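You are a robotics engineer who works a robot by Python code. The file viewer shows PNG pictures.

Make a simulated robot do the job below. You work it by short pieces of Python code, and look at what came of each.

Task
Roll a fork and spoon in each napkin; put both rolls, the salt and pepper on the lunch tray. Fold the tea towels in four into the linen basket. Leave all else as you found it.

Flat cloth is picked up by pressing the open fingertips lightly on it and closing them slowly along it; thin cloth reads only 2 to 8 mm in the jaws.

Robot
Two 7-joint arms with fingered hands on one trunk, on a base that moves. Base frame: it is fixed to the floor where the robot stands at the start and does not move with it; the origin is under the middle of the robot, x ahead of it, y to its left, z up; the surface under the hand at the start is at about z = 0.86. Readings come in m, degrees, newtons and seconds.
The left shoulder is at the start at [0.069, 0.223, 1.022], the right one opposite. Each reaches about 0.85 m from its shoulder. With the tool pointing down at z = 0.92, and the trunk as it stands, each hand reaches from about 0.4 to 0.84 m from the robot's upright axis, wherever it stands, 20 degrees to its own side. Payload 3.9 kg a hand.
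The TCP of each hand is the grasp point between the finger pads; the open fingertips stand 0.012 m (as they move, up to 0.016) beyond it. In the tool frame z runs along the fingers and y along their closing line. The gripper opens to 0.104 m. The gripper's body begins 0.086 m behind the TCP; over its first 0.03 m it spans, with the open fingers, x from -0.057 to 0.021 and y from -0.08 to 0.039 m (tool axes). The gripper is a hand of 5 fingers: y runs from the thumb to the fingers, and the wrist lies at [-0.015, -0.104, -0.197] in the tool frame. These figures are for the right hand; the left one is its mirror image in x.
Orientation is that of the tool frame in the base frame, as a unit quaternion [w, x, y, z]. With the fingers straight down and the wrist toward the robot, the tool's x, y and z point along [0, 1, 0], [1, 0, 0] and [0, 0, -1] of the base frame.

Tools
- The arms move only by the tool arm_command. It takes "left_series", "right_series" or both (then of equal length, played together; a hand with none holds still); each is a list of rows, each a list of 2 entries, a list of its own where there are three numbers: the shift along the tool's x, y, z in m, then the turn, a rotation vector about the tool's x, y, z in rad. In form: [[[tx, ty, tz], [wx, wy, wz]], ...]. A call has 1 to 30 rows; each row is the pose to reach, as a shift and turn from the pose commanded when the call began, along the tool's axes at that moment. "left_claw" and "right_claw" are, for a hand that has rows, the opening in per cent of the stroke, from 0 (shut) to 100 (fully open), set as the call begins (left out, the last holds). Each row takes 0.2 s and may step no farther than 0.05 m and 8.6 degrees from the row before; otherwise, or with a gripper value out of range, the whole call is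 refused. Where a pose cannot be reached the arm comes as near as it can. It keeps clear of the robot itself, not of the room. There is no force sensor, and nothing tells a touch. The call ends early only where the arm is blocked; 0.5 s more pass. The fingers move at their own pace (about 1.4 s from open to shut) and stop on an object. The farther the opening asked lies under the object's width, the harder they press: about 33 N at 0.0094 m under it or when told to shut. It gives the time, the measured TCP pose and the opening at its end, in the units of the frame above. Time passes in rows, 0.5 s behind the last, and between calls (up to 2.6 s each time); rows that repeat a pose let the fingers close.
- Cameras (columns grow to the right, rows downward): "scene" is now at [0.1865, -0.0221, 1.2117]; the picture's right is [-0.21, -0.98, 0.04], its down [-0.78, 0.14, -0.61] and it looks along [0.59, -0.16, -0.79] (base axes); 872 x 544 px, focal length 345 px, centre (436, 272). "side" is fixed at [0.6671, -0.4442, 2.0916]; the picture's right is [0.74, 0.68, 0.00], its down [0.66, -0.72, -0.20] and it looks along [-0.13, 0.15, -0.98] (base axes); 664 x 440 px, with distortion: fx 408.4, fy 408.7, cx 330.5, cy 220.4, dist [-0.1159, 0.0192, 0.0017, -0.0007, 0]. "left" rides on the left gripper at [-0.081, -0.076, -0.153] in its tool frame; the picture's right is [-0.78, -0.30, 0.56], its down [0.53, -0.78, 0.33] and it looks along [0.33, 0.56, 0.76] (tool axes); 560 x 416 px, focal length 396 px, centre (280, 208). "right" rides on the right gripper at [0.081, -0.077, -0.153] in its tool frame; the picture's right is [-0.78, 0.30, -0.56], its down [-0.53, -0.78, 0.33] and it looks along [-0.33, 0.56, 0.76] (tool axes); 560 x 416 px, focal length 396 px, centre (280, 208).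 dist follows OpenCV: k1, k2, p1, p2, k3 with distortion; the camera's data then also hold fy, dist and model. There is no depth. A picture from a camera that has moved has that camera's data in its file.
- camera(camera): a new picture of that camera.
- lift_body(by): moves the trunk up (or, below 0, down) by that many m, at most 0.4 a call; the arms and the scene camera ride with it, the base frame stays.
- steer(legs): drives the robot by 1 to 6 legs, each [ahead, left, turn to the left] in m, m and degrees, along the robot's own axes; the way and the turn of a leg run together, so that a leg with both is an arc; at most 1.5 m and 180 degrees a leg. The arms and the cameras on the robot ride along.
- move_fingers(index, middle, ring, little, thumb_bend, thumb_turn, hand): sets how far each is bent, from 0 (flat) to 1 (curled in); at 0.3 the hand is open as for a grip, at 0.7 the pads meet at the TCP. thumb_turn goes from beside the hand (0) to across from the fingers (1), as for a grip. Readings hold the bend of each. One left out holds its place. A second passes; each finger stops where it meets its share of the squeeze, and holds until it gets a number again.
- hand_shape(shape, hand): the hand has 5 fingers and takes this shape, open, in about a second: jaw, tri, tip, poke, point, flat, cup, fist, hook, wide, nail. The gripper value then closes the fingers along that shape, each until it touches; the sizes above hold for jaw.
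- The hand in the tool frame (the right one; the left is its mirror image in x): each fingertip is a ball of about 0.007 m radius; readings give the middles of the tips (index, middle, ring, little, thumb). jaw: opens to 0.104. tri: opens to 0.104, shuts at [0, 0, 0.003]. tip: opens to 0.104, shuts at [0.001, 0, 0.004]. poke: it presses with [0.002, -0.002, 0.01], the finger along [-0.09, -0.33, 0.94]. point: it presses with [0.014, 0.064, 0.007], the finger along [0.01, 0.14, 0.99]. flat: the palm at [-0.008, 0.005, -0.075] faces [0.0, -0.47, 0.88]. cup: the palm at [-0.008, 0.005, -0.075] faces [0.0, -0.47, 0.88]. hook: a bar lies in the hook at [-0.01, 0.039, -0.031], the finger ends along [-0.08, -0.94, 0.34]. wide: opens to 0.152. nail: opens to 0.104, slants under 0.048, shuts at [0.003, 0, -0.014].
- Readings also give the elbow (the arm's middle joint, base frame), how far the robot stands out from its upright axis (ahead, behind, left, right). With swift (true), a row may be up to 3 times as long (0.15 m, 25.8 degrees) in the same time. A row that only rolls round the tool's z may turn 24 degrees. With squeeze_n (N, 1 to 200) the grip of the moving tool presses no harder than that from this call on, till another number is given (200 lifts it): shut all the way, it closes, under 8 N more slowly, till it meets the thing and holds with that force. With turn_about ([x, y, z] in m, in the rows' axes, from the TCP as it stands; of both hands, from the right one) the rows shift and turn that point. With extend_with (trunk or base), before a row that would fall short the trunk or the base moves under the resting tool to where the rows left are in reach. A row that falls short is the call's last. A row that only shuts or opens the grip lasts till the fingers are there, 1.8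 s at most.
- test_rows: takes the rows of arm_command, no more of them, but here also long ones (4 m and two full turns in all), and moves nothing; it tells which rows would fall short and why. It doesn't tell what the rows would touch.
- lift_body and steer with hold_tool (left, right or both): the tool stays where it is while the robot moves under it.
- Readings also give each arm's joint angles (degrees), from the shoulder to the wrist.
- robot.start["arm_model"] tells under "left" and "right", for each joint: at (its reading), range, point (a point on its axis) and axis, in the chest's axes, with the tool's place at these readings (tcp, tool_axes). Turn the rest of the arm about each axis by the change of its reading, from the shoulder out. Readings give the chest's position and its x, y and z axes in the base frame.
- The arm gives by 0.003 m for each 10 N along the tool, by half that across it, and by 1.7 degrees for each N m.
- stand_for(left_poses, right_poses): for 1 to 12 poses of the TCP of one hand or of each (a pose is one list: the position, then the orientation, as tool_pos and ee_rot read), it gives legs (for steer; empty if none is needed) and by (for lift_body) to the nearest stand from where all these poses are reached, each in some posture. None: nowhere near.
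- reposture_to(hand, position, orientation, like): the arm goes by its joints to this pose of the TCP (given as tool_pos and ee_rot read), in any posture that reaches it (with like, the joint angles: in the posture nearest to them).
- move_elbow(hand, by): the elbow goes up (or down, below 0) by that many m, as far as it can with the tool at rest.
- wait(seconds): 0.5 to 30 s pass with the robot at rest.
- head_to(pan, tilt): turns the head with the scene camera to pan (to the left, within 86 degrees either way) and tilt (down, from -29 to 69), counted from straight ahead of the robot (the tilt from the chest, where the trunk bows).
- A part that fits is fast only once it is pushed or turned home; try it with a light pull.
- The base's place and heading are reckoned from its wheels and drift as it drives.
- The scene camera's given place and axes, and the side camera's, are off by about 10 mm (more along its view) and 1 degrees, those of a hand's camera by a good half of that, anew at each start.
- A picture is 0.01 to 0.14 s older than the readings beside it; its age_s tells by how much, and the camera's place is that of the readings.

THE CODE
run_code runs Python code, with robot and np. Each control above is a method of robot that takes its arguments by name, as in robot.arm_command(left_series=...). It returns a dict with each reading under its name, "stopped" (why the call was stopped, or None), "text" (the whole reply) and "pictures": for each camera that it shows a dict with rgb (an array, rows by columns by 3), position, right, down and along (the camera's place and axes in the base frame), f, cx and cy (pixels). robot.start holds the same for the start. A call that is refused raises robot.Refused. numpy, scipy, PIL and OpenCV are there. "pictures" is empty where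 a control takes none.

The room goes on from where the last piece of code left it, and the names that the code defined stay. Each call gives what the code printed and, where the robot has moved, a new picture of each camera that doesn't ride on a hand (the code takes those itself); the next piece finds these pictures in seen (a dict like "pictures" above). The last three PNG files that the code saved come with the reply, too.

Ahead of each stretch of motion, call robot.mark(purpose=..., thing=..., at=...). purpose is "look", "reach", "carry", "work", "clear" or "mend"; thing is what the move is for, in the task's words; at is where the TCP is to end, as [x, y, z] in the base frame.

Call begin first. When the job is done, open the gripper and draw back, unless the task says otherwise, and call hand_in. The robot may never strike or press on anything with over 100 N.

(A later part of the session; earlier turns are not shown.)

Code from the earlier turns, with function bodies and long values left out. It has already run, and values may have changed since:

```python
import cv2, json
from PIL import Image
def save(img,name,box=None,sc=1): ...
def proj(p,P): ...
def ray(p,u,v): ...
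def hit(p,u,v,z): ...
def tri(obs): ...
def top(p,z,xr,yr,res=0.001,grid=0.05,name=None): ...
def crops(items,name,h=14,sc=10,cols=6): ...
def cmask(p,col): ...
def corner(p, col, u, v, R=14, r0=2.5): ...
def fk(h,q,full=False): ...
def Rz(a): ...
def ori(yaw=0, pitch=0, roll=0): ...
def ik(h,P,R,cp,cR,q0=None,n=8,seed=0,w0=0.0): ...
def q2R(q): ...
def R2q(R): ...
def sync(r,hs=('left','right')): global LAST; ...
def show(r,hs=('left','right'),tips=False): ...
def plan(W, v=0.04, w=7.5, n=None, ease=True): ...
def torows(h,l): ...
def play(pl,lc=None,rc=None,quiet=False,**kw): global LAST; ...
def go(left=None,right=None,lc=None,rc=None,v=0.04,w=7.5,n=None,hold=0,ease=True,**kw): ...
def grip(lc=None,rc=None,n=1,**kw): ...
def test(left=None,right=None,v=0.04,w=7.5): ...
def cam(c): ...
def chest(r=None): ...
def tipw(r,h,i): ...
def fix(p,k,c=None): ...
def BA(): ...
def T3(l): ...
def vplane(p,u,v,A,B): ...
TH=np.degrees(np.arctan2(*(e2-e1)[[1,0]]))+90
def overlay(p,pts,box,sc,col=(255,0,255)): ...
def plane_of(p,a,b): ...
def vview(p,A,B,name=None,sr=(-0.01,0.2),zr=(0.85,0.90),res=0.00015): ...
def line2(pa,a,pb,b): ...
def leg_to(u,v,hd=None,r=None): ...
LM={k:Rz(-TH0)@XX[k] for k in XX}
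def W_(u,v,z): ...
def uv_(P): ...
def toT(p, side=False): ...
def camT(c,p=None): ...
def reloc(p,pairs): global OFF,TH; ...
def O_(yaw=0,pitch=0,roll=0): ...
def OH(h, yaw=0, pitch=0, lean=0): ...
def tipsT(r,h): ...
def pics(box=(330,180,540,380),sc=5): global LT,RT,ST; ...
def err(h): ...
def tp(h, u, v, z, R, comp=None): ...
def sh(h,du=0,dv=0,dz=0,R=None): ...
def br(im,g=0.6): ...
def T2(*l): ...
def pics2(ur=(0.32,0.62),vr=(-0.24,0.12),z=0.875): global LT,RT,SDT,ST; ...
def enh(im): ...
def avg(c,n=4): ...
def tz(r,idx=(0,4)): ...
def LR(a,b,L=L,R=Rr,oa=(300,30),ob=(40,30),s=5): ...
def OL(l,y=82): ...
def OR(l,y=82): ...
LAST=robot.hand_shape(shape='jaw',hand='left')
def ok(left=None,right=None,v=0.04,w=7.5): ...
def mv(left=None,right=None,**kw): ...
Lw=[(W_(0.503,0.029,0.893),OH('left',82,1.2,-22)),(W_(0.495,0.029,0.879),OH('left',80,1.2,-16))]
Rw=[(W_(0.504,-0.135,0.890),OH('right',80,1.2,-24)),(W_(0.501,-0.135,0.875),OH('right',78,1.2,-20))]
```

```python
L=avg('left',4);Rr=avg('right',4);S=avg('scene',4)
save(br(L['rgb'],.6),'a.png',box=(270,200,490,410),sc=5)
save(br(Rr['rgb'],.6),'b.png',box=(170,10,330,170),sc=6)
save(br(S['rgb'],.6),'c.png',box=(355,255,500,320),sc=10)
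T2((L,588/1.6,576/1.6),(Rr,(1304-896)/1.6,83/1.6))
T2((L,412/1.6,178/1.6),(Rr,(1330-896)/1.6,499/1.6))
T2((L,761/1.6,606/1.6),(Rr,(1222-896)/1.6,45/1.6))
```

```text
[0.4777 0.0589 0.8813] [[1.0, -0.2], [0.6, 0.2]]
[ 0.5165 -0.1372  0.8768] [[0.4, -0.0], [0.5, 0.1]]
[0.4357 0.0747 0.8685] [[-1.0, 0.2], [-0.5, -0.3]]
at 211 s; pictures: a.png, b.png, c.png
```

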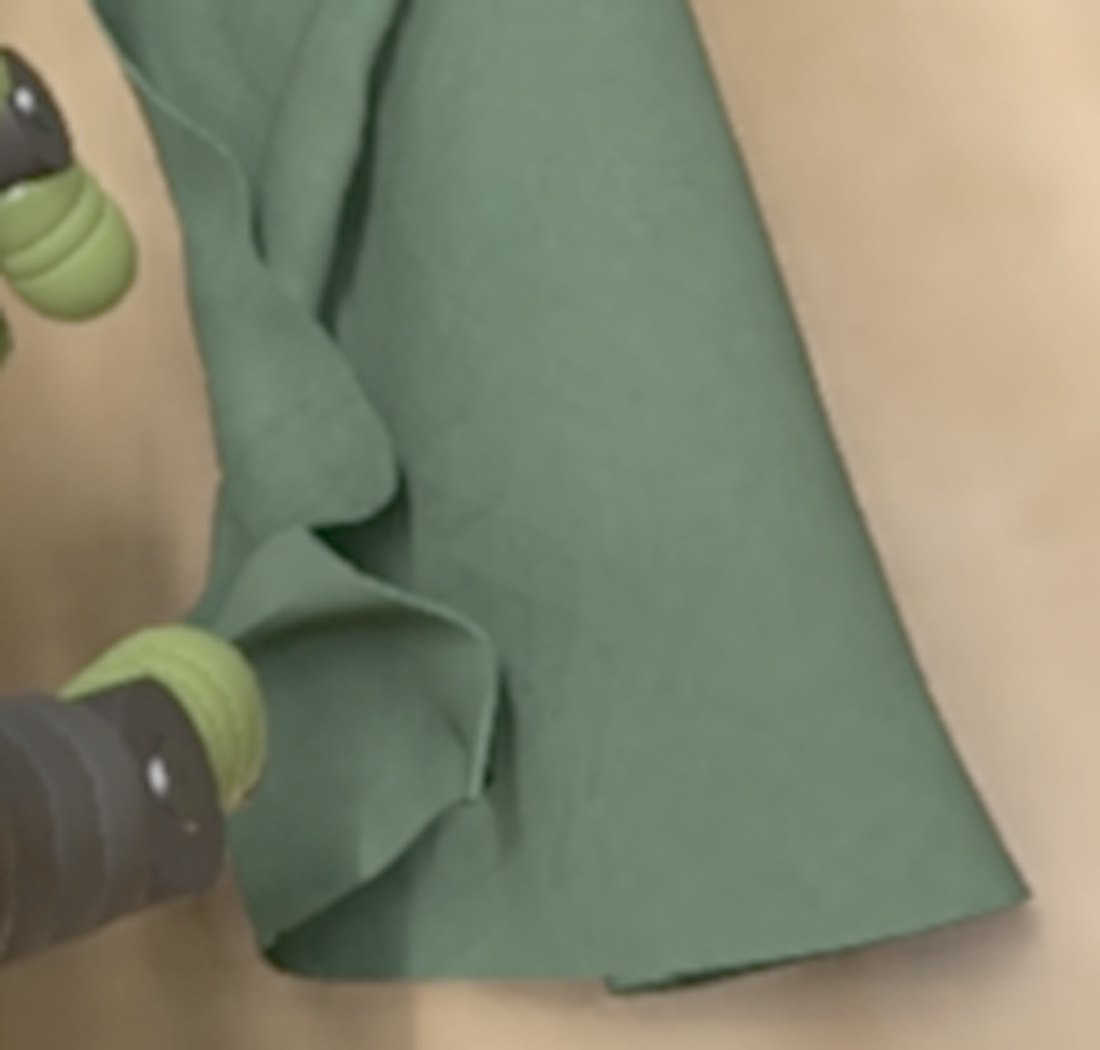

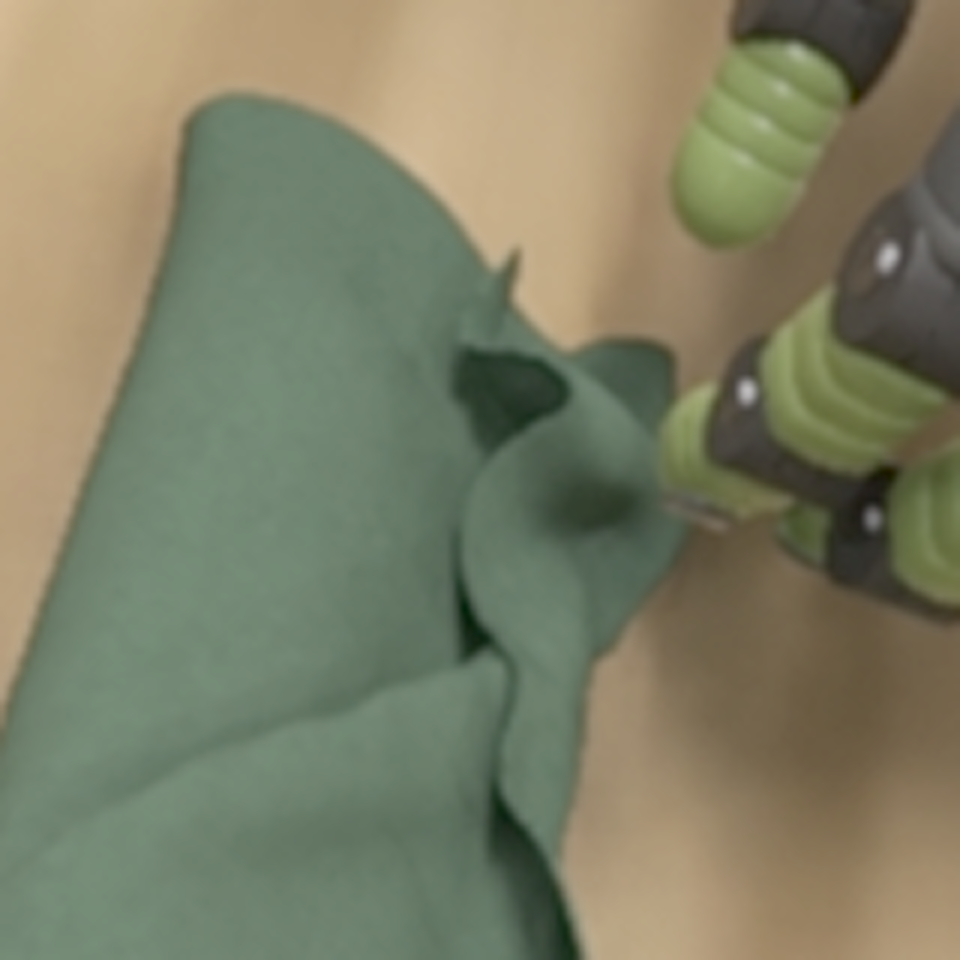

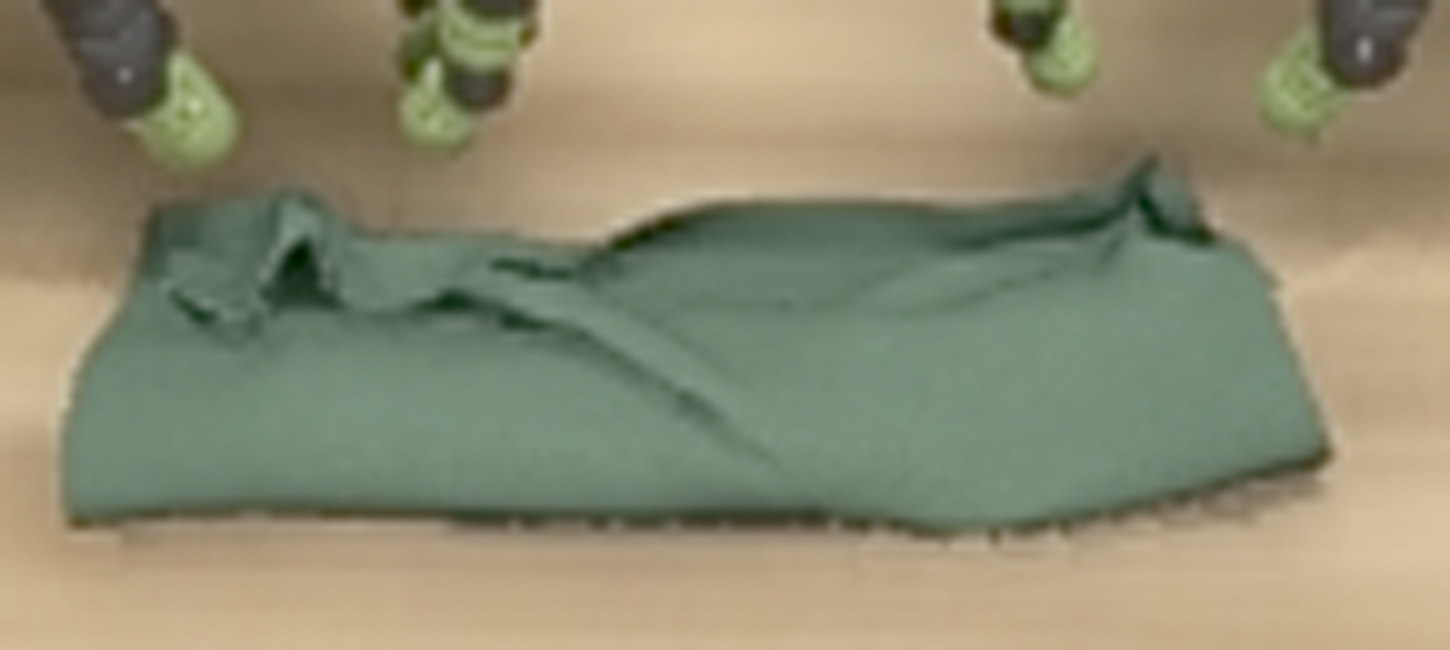

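```python
robot.mark(purpose='work',thing='green napkin roll',at=W_(0.535,0.032,0.875).tolist())
RL=OH('left',86,1.2,12);RR=OH('right',84,1.2,12)
E={h:err(h) for h in('left','right')}
Lw=[tp('left',0.474,0.032,0.908,OH('left',84,1.2,4),E),tp('left',0.461,0.032,0.891,RL,E),tp('left',0.476,0.032,0.879,RL,E),tp('left',0.497,0.032,0.8725,RL,E),tp('left',0.530,0.033,0.8712,RL,E),tp('left',0.545,0.04,0.895,RL,E)]
Rw=[tp('right',0.490,-0.11,0.910,OH('right',82,1.2,4),E),tp('right',0.482,-0.094,0.895,RR,E),tp('right',0.493,-0.093,0.880,RR,E),tp('right',0.506,-0.093,0.8725,RR,E),tp('right',0.532,-0.094,0.8712,RR,E),tp('right',0.545,-0.10,0.895,RR,E)]
r=mv(Lw,Rw,v=0.011,w=6)
pics2((0.36,0.60),(-0.22,0.12),0.875)
```

```text
t 214.8 stopped None
  left pos [0.5209, -0.1804, 0.8998] err mm [0.2 1.4 0.7] rot err 0.3 w 0.0319 bend [0.58, 0.58, 0.58, 0.58, 0.58, 1.0] q [67.1, 32.7, -79.8, 73.8, 97.4, -49.2, -60.4] elb [0.3777, 0.1911, 1.1419]
  right pos [0.4632, -0.3064, 0.8982] err mm [ 0.6 -0.3  1.7] rot err 0.4 w 0.0302 bend [0.58, 0.93, 0.95, 0.96, 0.58, 1.0] q [80.6, 26.4, -103.4, 74.4, 107.8, -34.6, -51.8] elb [0.1198, -0.4998, 1.1971]
at 215 s; pictures: scene, side, a.png, b.png
```

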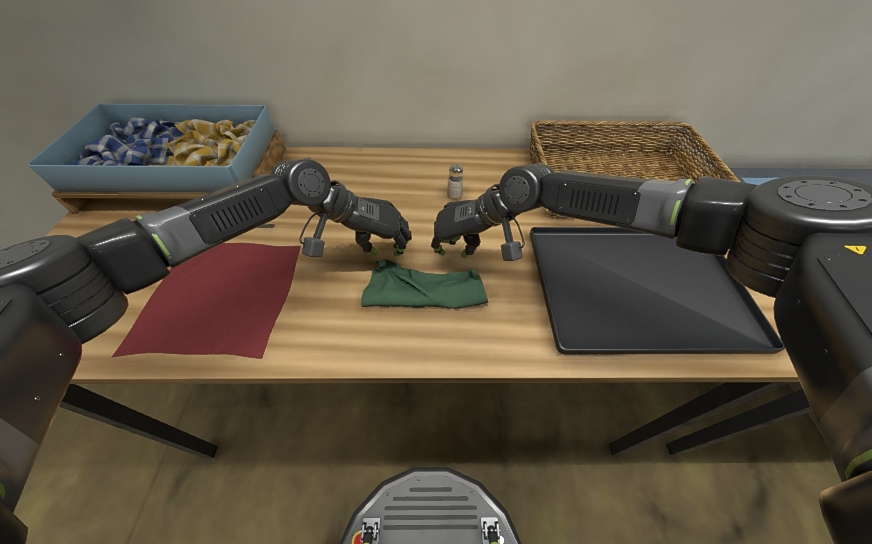

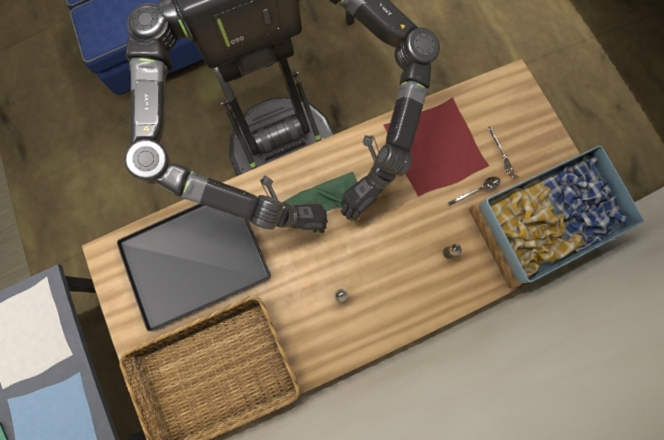

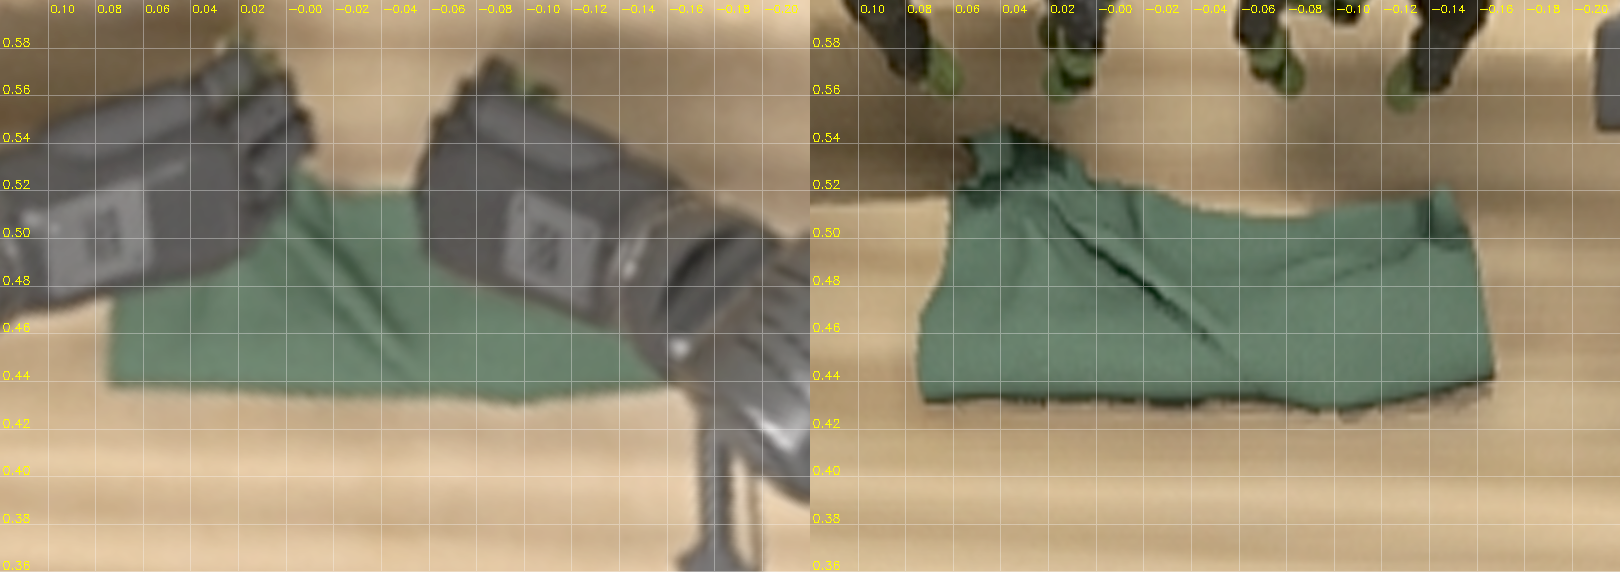

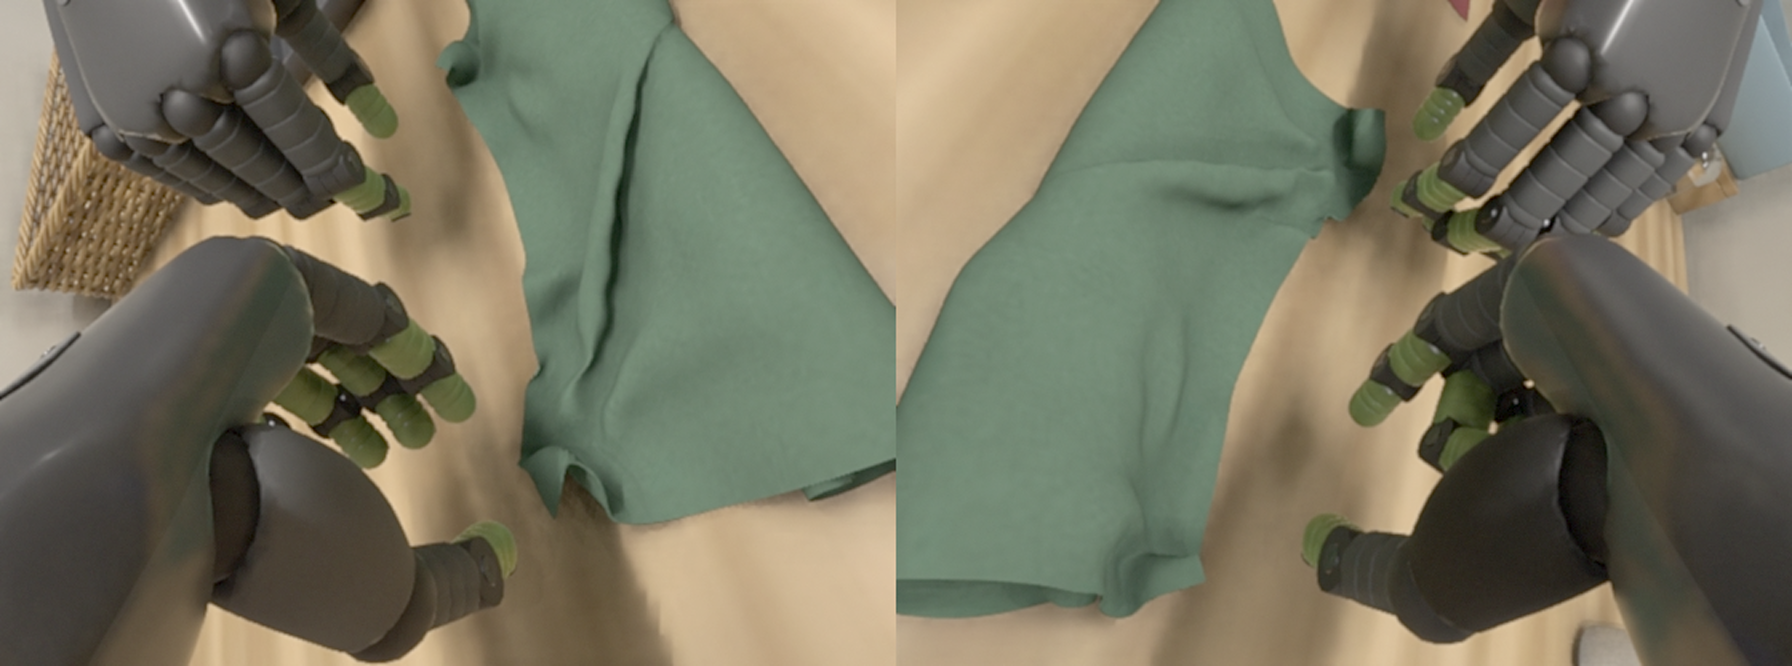

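```python
robot.mark(purpose='reach',thing='fork for the red napkin',at=W_(0.572,0.54,0.95).tolist())
r=mv([(W_(0.555,0.07,0.935),OH('left',85,1,6)),(W_(0.565,0.12,0.955),OH('left',85,0,0))],[(W_(0.54,-0.15,0.94),OH('right',80,1.2,6)),(W_(0.50,-0.27,0.98),OH('right',75,1.2,0))],v=0.03,quiet=True)
leg=leg_to(0.0,0.36,hd=TH);print(leg)
r=robot.steer(legs=[leg]);sync(r);print(r['robot x, y, heading'],r['stopped'],uv_([*r['robot x, y, heading'][:2],0]))
LAST=robot.hand_shape(shape='nail',hand='left')
SC=cam('scene');save(br(SC['rgb'],.8),'c.png',sc=1.8)
LT=camT('left');RT=camT('right');save(br(np.hstack([LT['rgb'],RT['rgb']]),.7),'b.png',sc=1.6)
```

```text
[0.004689414301538706, 0.4165560756210434, -0.3858812794087605]
[0.144, 0.3312, -23.2] None [0.00100786 0.36137872 0.        ]
at 221 s; pictures: scene, side, c.png, b.png
```

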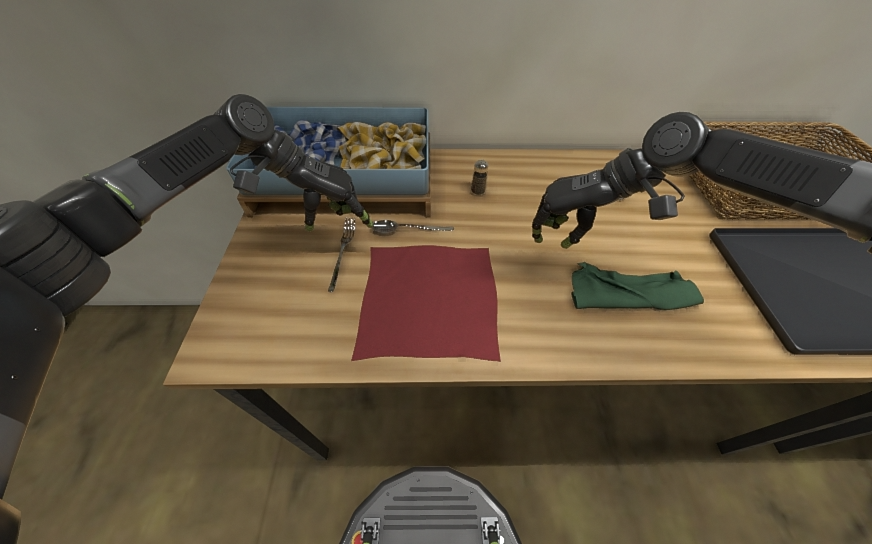

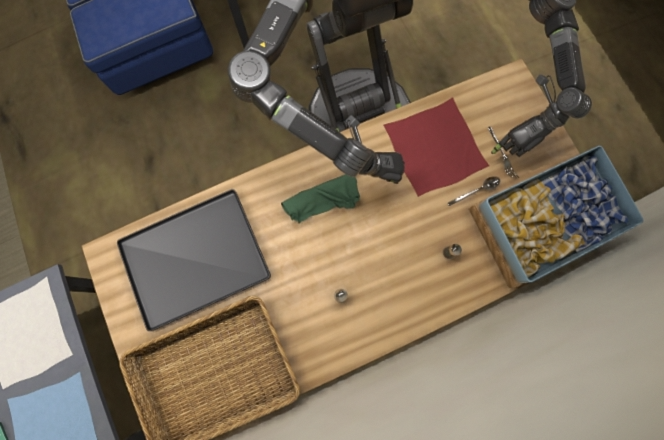

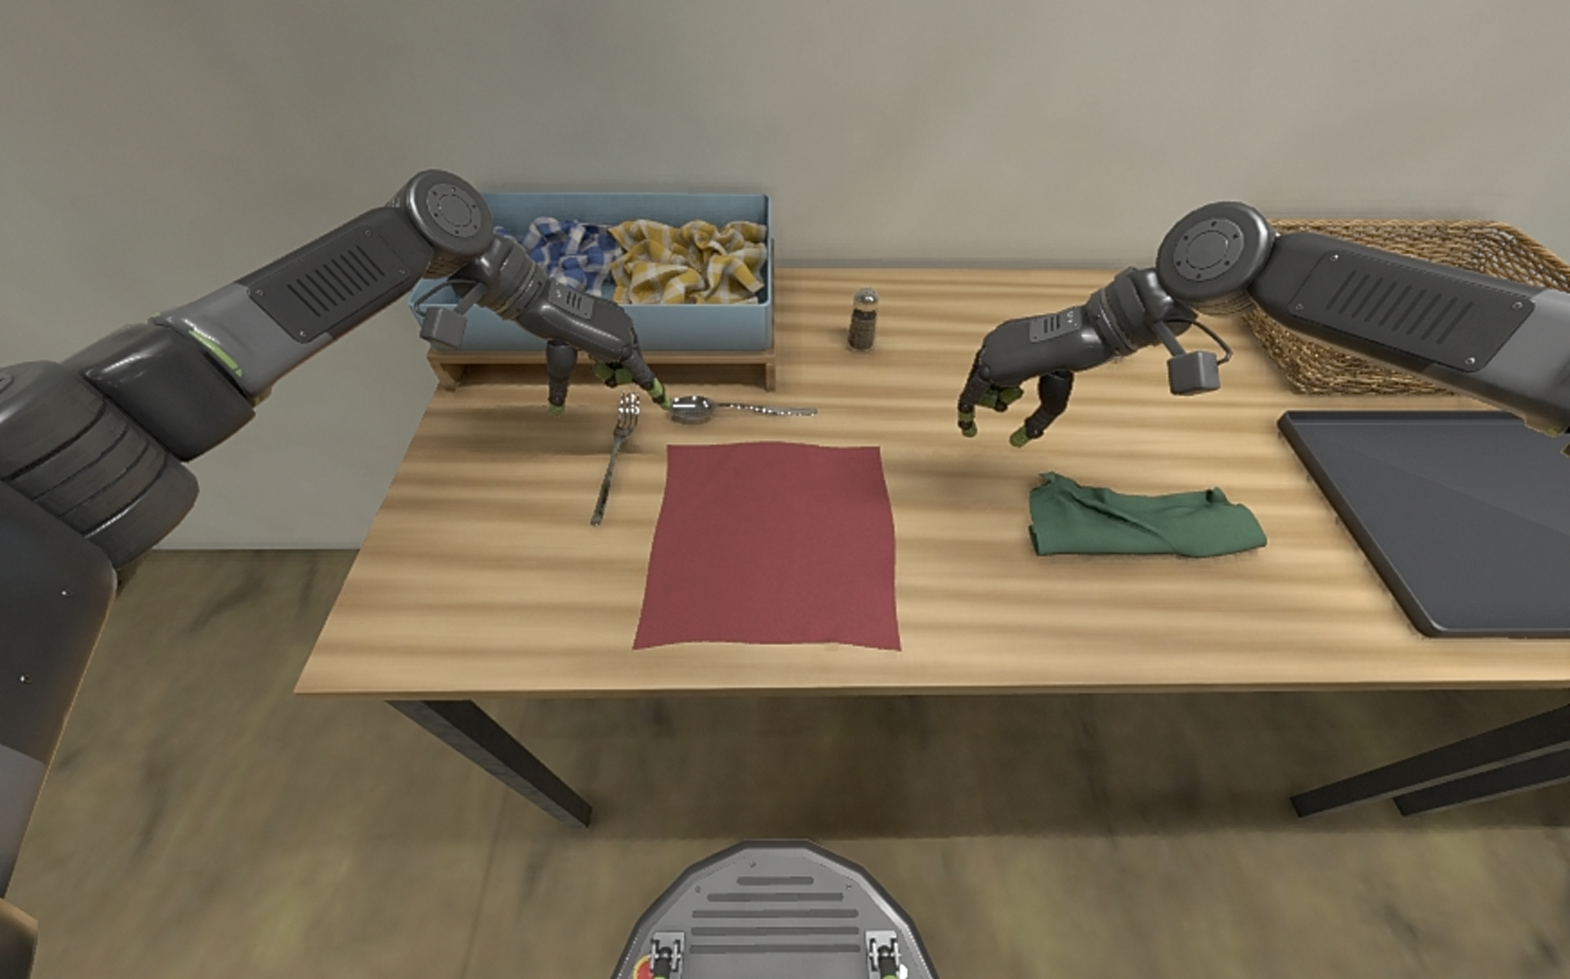

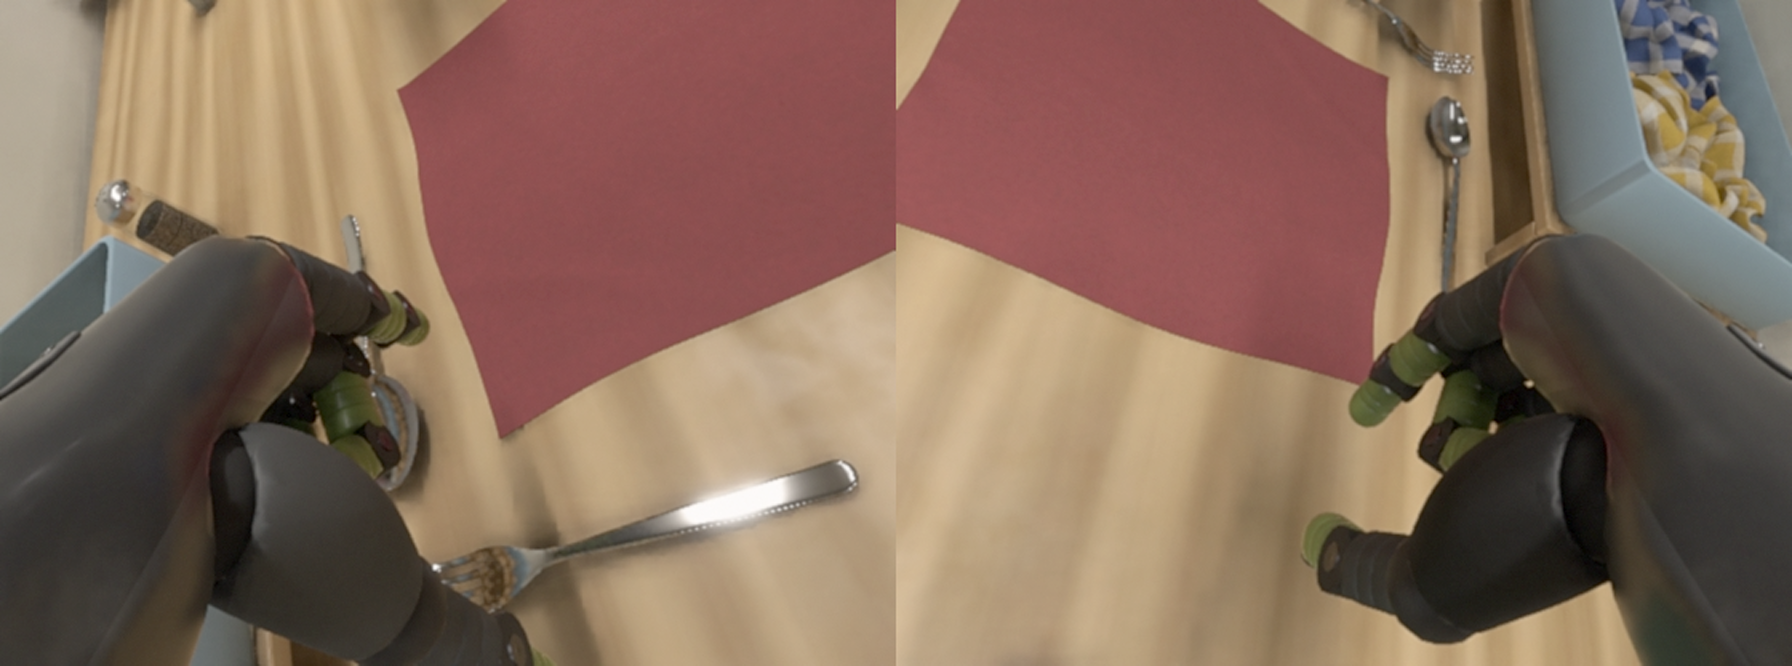

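```python
Sq=fix(SC,'scene')
prs=[(LM[k],corner(SC,'red',*uv)) for k,uv in(('R_nl',(352,361)),('R_fl',(371,248)),('R_fr',(489,248.5)),('R_nr',(500.5,361)))]
print([p[1] for p in prs])
for L_,uv in prs: print((uv_(hit(Sq,*uv,L_[2]))-L_).round(4))
S=avg('scene',4);L=avg('left',4);Rr=avg('right',3)
print(hit(L,398/1.6,91/1.6,0.8635)-LM['R_fr'],hit(L,501/1.6,438/1.6,0.8635)-LM['R_fl'],hit(Rr,(1388-896)/1.6,77/1.6,0.8635)-LM['R_fl'])
save(br(S['rgb'],.8),'a.png',box=(310,200,470,300),sc=10)
save(br(L['rgb'],.8),'b.png',box=(250,260,560,400),sc=5)
save(br(Rr['rgb'],.8),'c.png',box=(290,0,520,200),sc=5)
```

```text
[array([350.9397187 , 360.72972955]), array([370.2746516 , 247.02106921]), array([487.57459291, 247.62437561]), array([499.88568968, 360.81609772])]
[-0.0036  0.0031  0.    ]
[-0.0035  0.0011  0.    ]
[-0.0032  0.0031  0.    ]
[-0.0029  0.0036  0.    ]
[-5.89780930e-03  4.26746467e-03 -8.76257840e-05] [-4.89925781e-03  3.24910110e-03 -9.94010807e-05] [-3.33513400e-03  2.86127893e-03 -9.94010807e-05]
at 221 s; pictures: a.png, b.png, c.png
```

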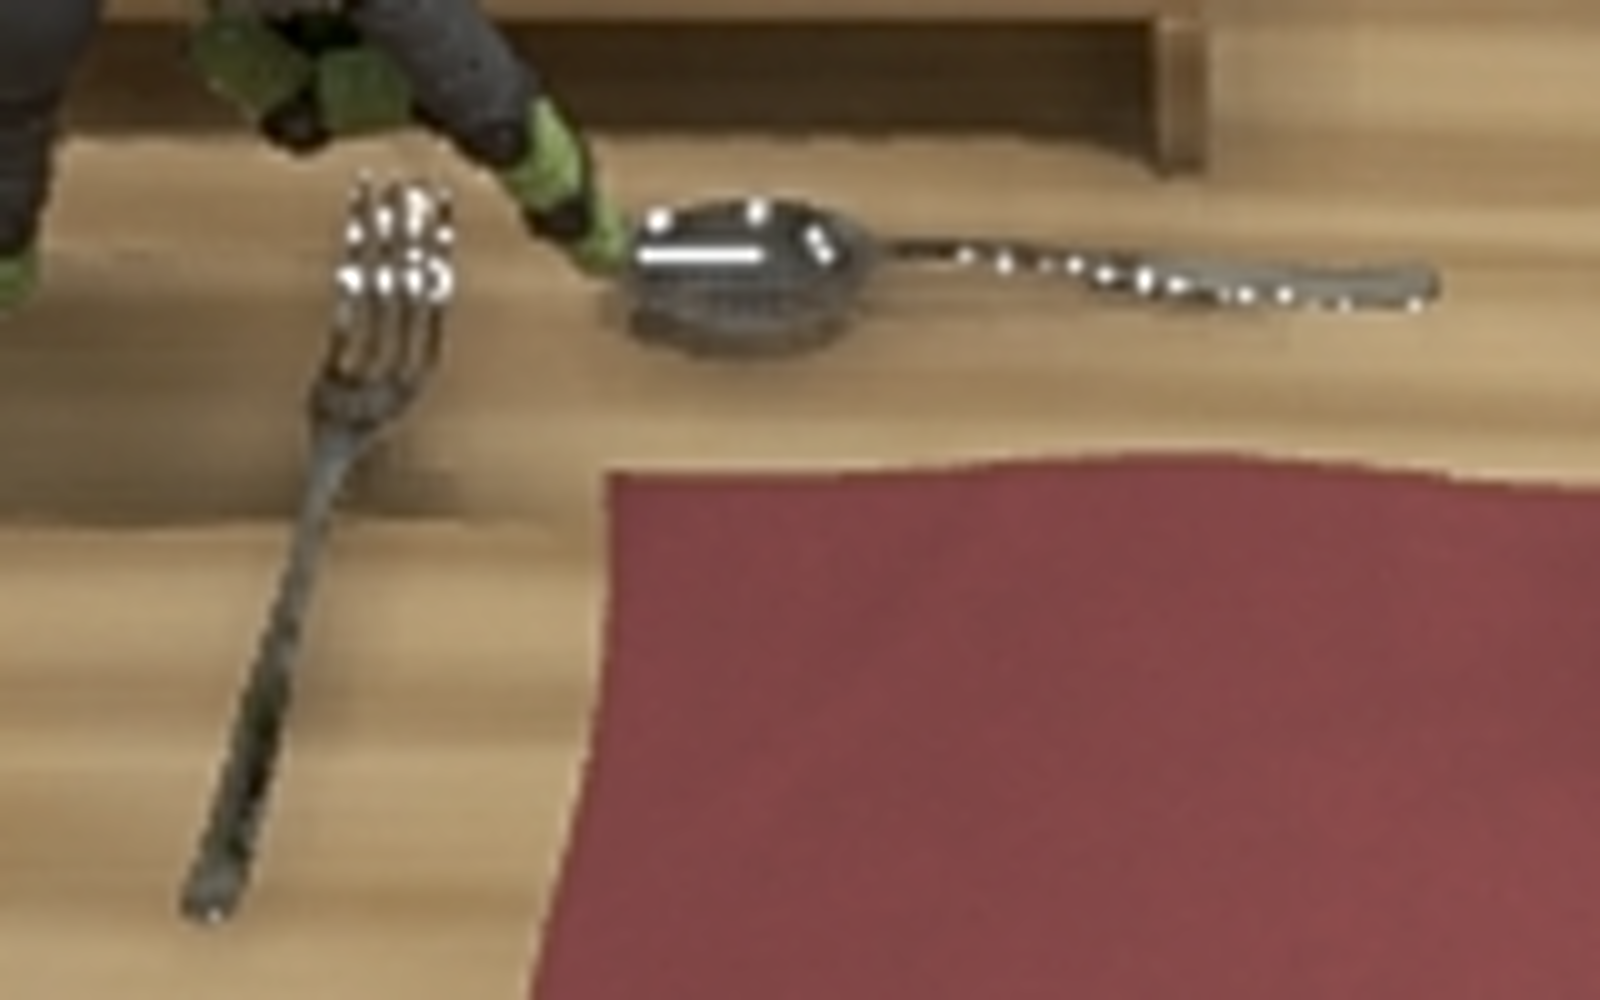

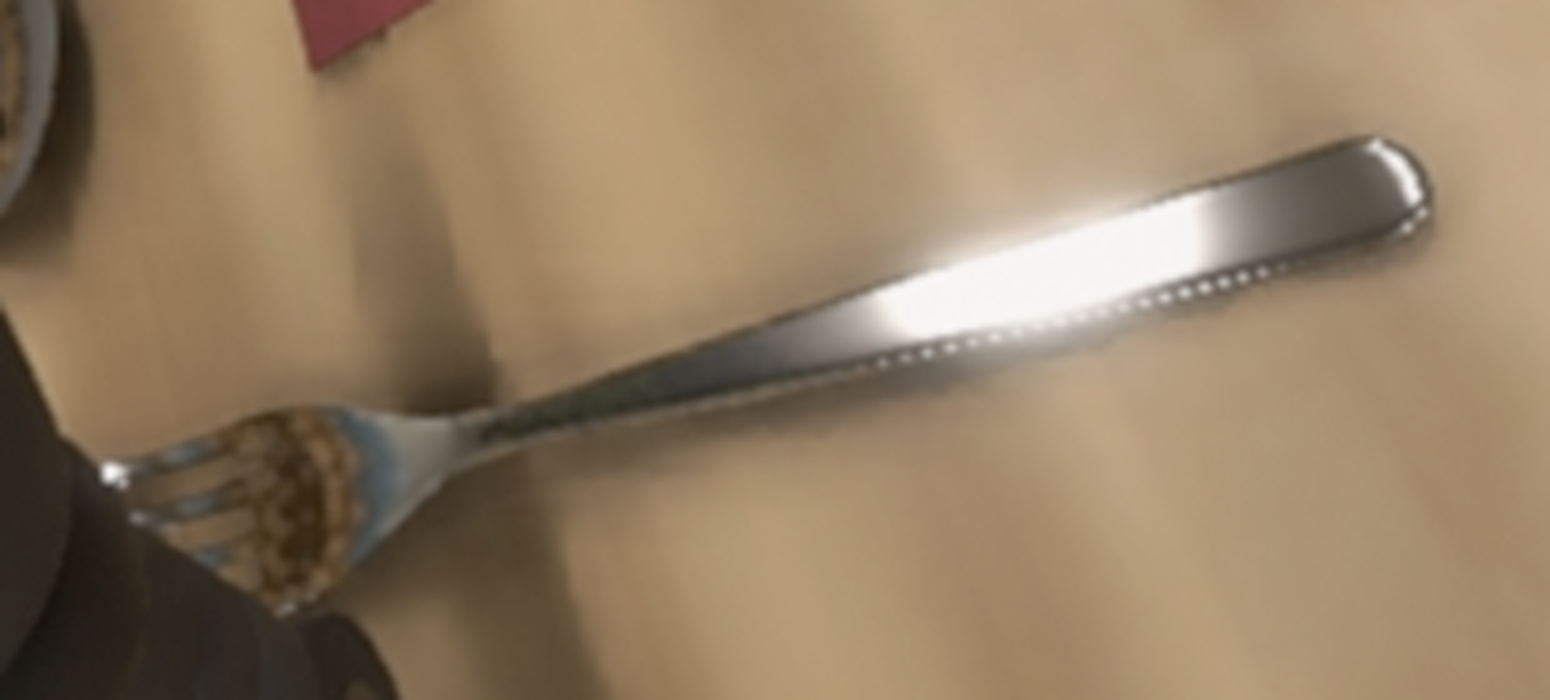

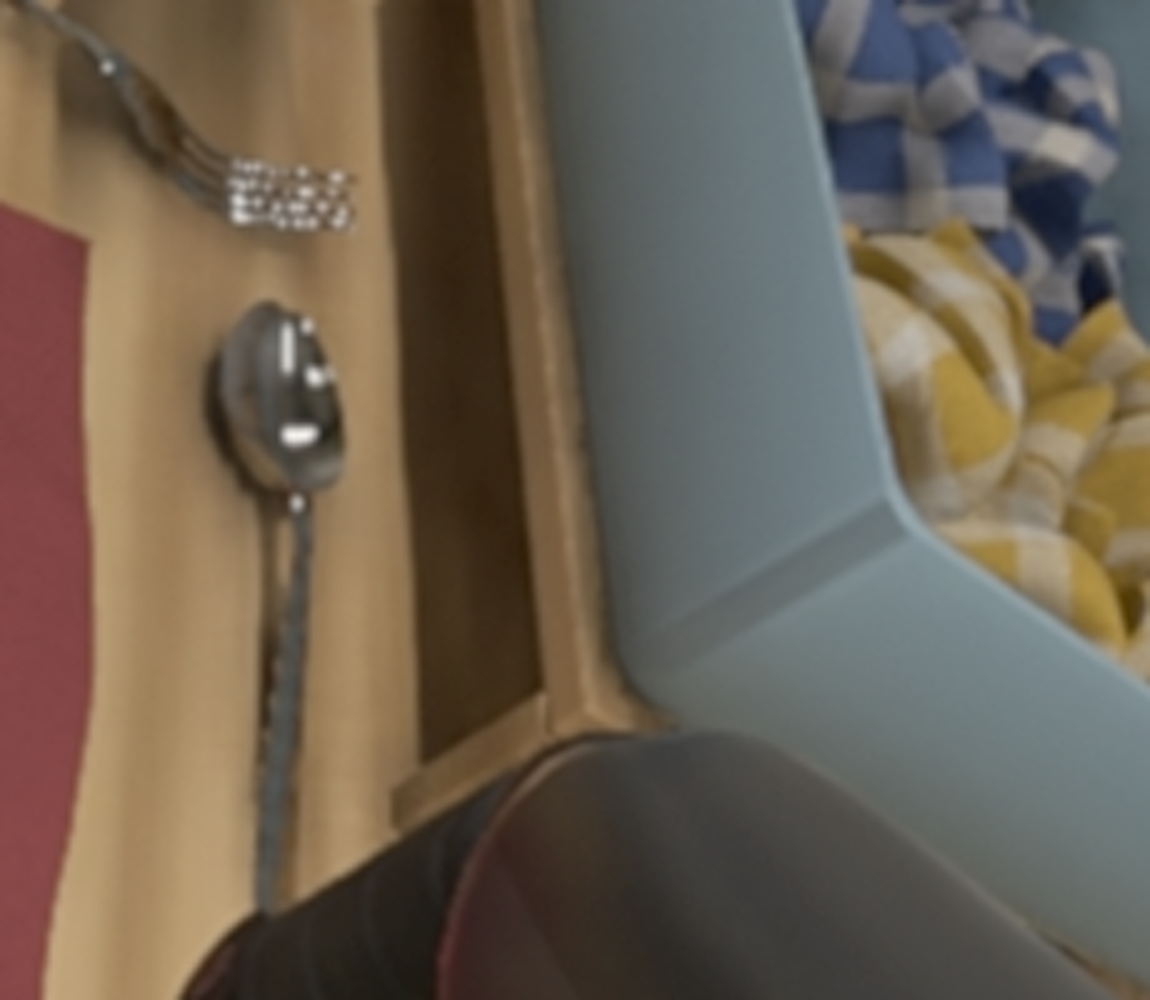

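```python
reloc(Sq,prs)
S=avg('scene',4);L=avg('left',4);Rr=avg('right',3)
def px(X,Y,o,s): return ((X+.5)/s-.5+o[0],(Y+.5)/s-.5+o[1])
s_=lambda X,Y:(S,*px(X,Y,(310,200),10)); l_=lambda X,Y:(L,*px(X,Y,(250,260),5)); r_=lambda X,Y:(Rr,*px(X,Y,(290,0),5))
print('fork end');fe=T2(s_(205,918),l_(1428,178));print(hit(*s_(205,918),0.8645),hit(*l_(1428,178),0.8645))
print('fork neck');fn=T2(s_(330,470),l_(480,432),r_(105,62))
print(hit(*s_(285,630),0.8745),hit(*l_(720,370),0.8745))
print('tines');T2(s_(403,180),r_(352,200))
print('spoon end');se=T2(s_(1440,285),(L,350/1.6,215/1.6));print(hit(*s_(1440,285),0.8655))
print('spoon neck');sn=T2(s_(880,245),r_(297,495))
print('spoon tip');st=T2(s_(628,258),r_(272,302))
print('riser top corner');T2(s_(1210,10),r_(590,712))
print('riser foot');T2(s_(1207,172),r_(395,828))
print('tub rim corner');T2((S,765/1.8,305/1.8),r_(897,510))
```

```text
TH -23.263994289874198 OFF [-0.0014  0.004   0.    ] res mm [[-0.4, 0.4], [-0.9, -1.2], [0.5, 0.4], [0.8, 0.4]]
fork end
[0.4777 0.5537 0.8642] [[-0.6, 0.4], [-2.9, -1.5]]
[0.47846662 0.55254301 0.8645    ] [0.47690837 0.55496843 0.8645    ]
fork neck
[0.59   0.5436 0.871 ] [[0.0, 0.5], [-6.8, 0.8], [-2.5, -1.1]]
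[0.54377233 0.54521435 0.8745    ] [0.55292433 0.54899949 0.8745    ]
tines
[0.6684 0.5368 0.883 ] [[0.0, 0.1], [0.2, -0.0]]
spoon end
[0.6523 0.3013 0.8636] [[-0.2, 0.9], [-2.0, -0.3]]
[0.65331966 0.30082494 0.8655    ]
spoon neck
[0.6529 0.4282 0.8768] [[0.0, 0.5], [1.0, -0.1]]
spoon tip
[0.6433 0.4835 0.8809] [[0.1, 0.9], [1.6, -0.2]]
riser top corner
[0.6876 0.3533 0.9214] [[0.1, -1.4], [-3.0, 0.1]]
riser foot
[0.6905 0.3542 0.8658] [[-0.0, -0.0], [-0.0, 0.0]]
tub rim corner
[0.6986 0.3653 0.9913] [[-0.0, 0.1], [0.1, -0.0]]
at 221 s; pictures: none, as the robot has not moved
```

```python
fe=np.array([0.478,0.5535,0.8645]);ft=np.array([0.6684,0.5368,0.883]);d=(ft-fe)*[1,1,0];d/=np.linalg.norm(d)
Rg=OH('left',95,0,0);G=fe+d*0.094
robot.mark(purpose='reach',thing='fork for the red napkin',at=W_(G[0],G[1],0.86).tolist())
r=mv([(W_(G[0],G[1],0.92),OH('left',92,0,0)),(W_(G[0],G[1],0.879)-Rg@[-0.002,0,0],Rg)],None,lc=21,v=0.018)
print(tipsT(LAST,'left'),LAST['left_fingertips'])
S=avg('scene',4);L=avg('left',3);Rr=avg('right',3)
def mark_tips(p,h,im,o,s):
    for i in(0,4):
        q=proj(p,uv_(tipw(LAST,h,i)));cv2.circle(im,(int((q[0]-o[0]+.5)*s),int((q[1]-o[1]+.5)*s)),4,(255,0,0),-1)
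def zoom(p,box,s,name,h=None,g=.8,pts=()):
    im=cv2.resize(br(p['rgb'],g)[box[1]:box[3],box[0]:box[2]],None,fx=s,fy=s,interpolation=cv2.INTER_CUBIC)
    if h: mark_tips(p,h,im,box,s)
    for P in pts:
        q=proj(p,np.array(P));cv2.circle(im,(int((q[0]-box[0]+.5)*s),int((q[1]-box[1]+.5)*s)),4,(0,255,255),-1)
    if name: Image.fromarray(im).save(name)
    return im
pts=[fe,[G[0],G[1],0.8745]]
zoom(S,(300,200,400,300),10,'a.png','left',pts=pts);zoom(L,(230,200,560,400),4,'b.png','left',pts=pts)
```

```text
t 222.8 stopped None
  left pos [0.7399, 0.2811, 0.8793] err mm [-1.   2.9  0.3] rot err 0.3 w 0.0273 bend [0.71, 0.93, 0.95, 0.96, 0.5, 1.0] q [68.5, 24.9, -73.6, 38.9, 110.2, -76.3, -90.7] elb [0.5514, 0.5258, 1.1428]
[[0.56827824 0.52818845 0.89311191]
 [0.5713888  0.57088284 0.89486779]] [[-0.0015, 0.0194, -0.0138], [0.0086, -0.004, -0.0469], [0.0255, -0.0069, -0.0557], [0.0367, -0.0078, -0.062], [-0.0022, -0.0234, -0.0156]]
at 223 s; pictures: scene, side, a.png, b.png
```

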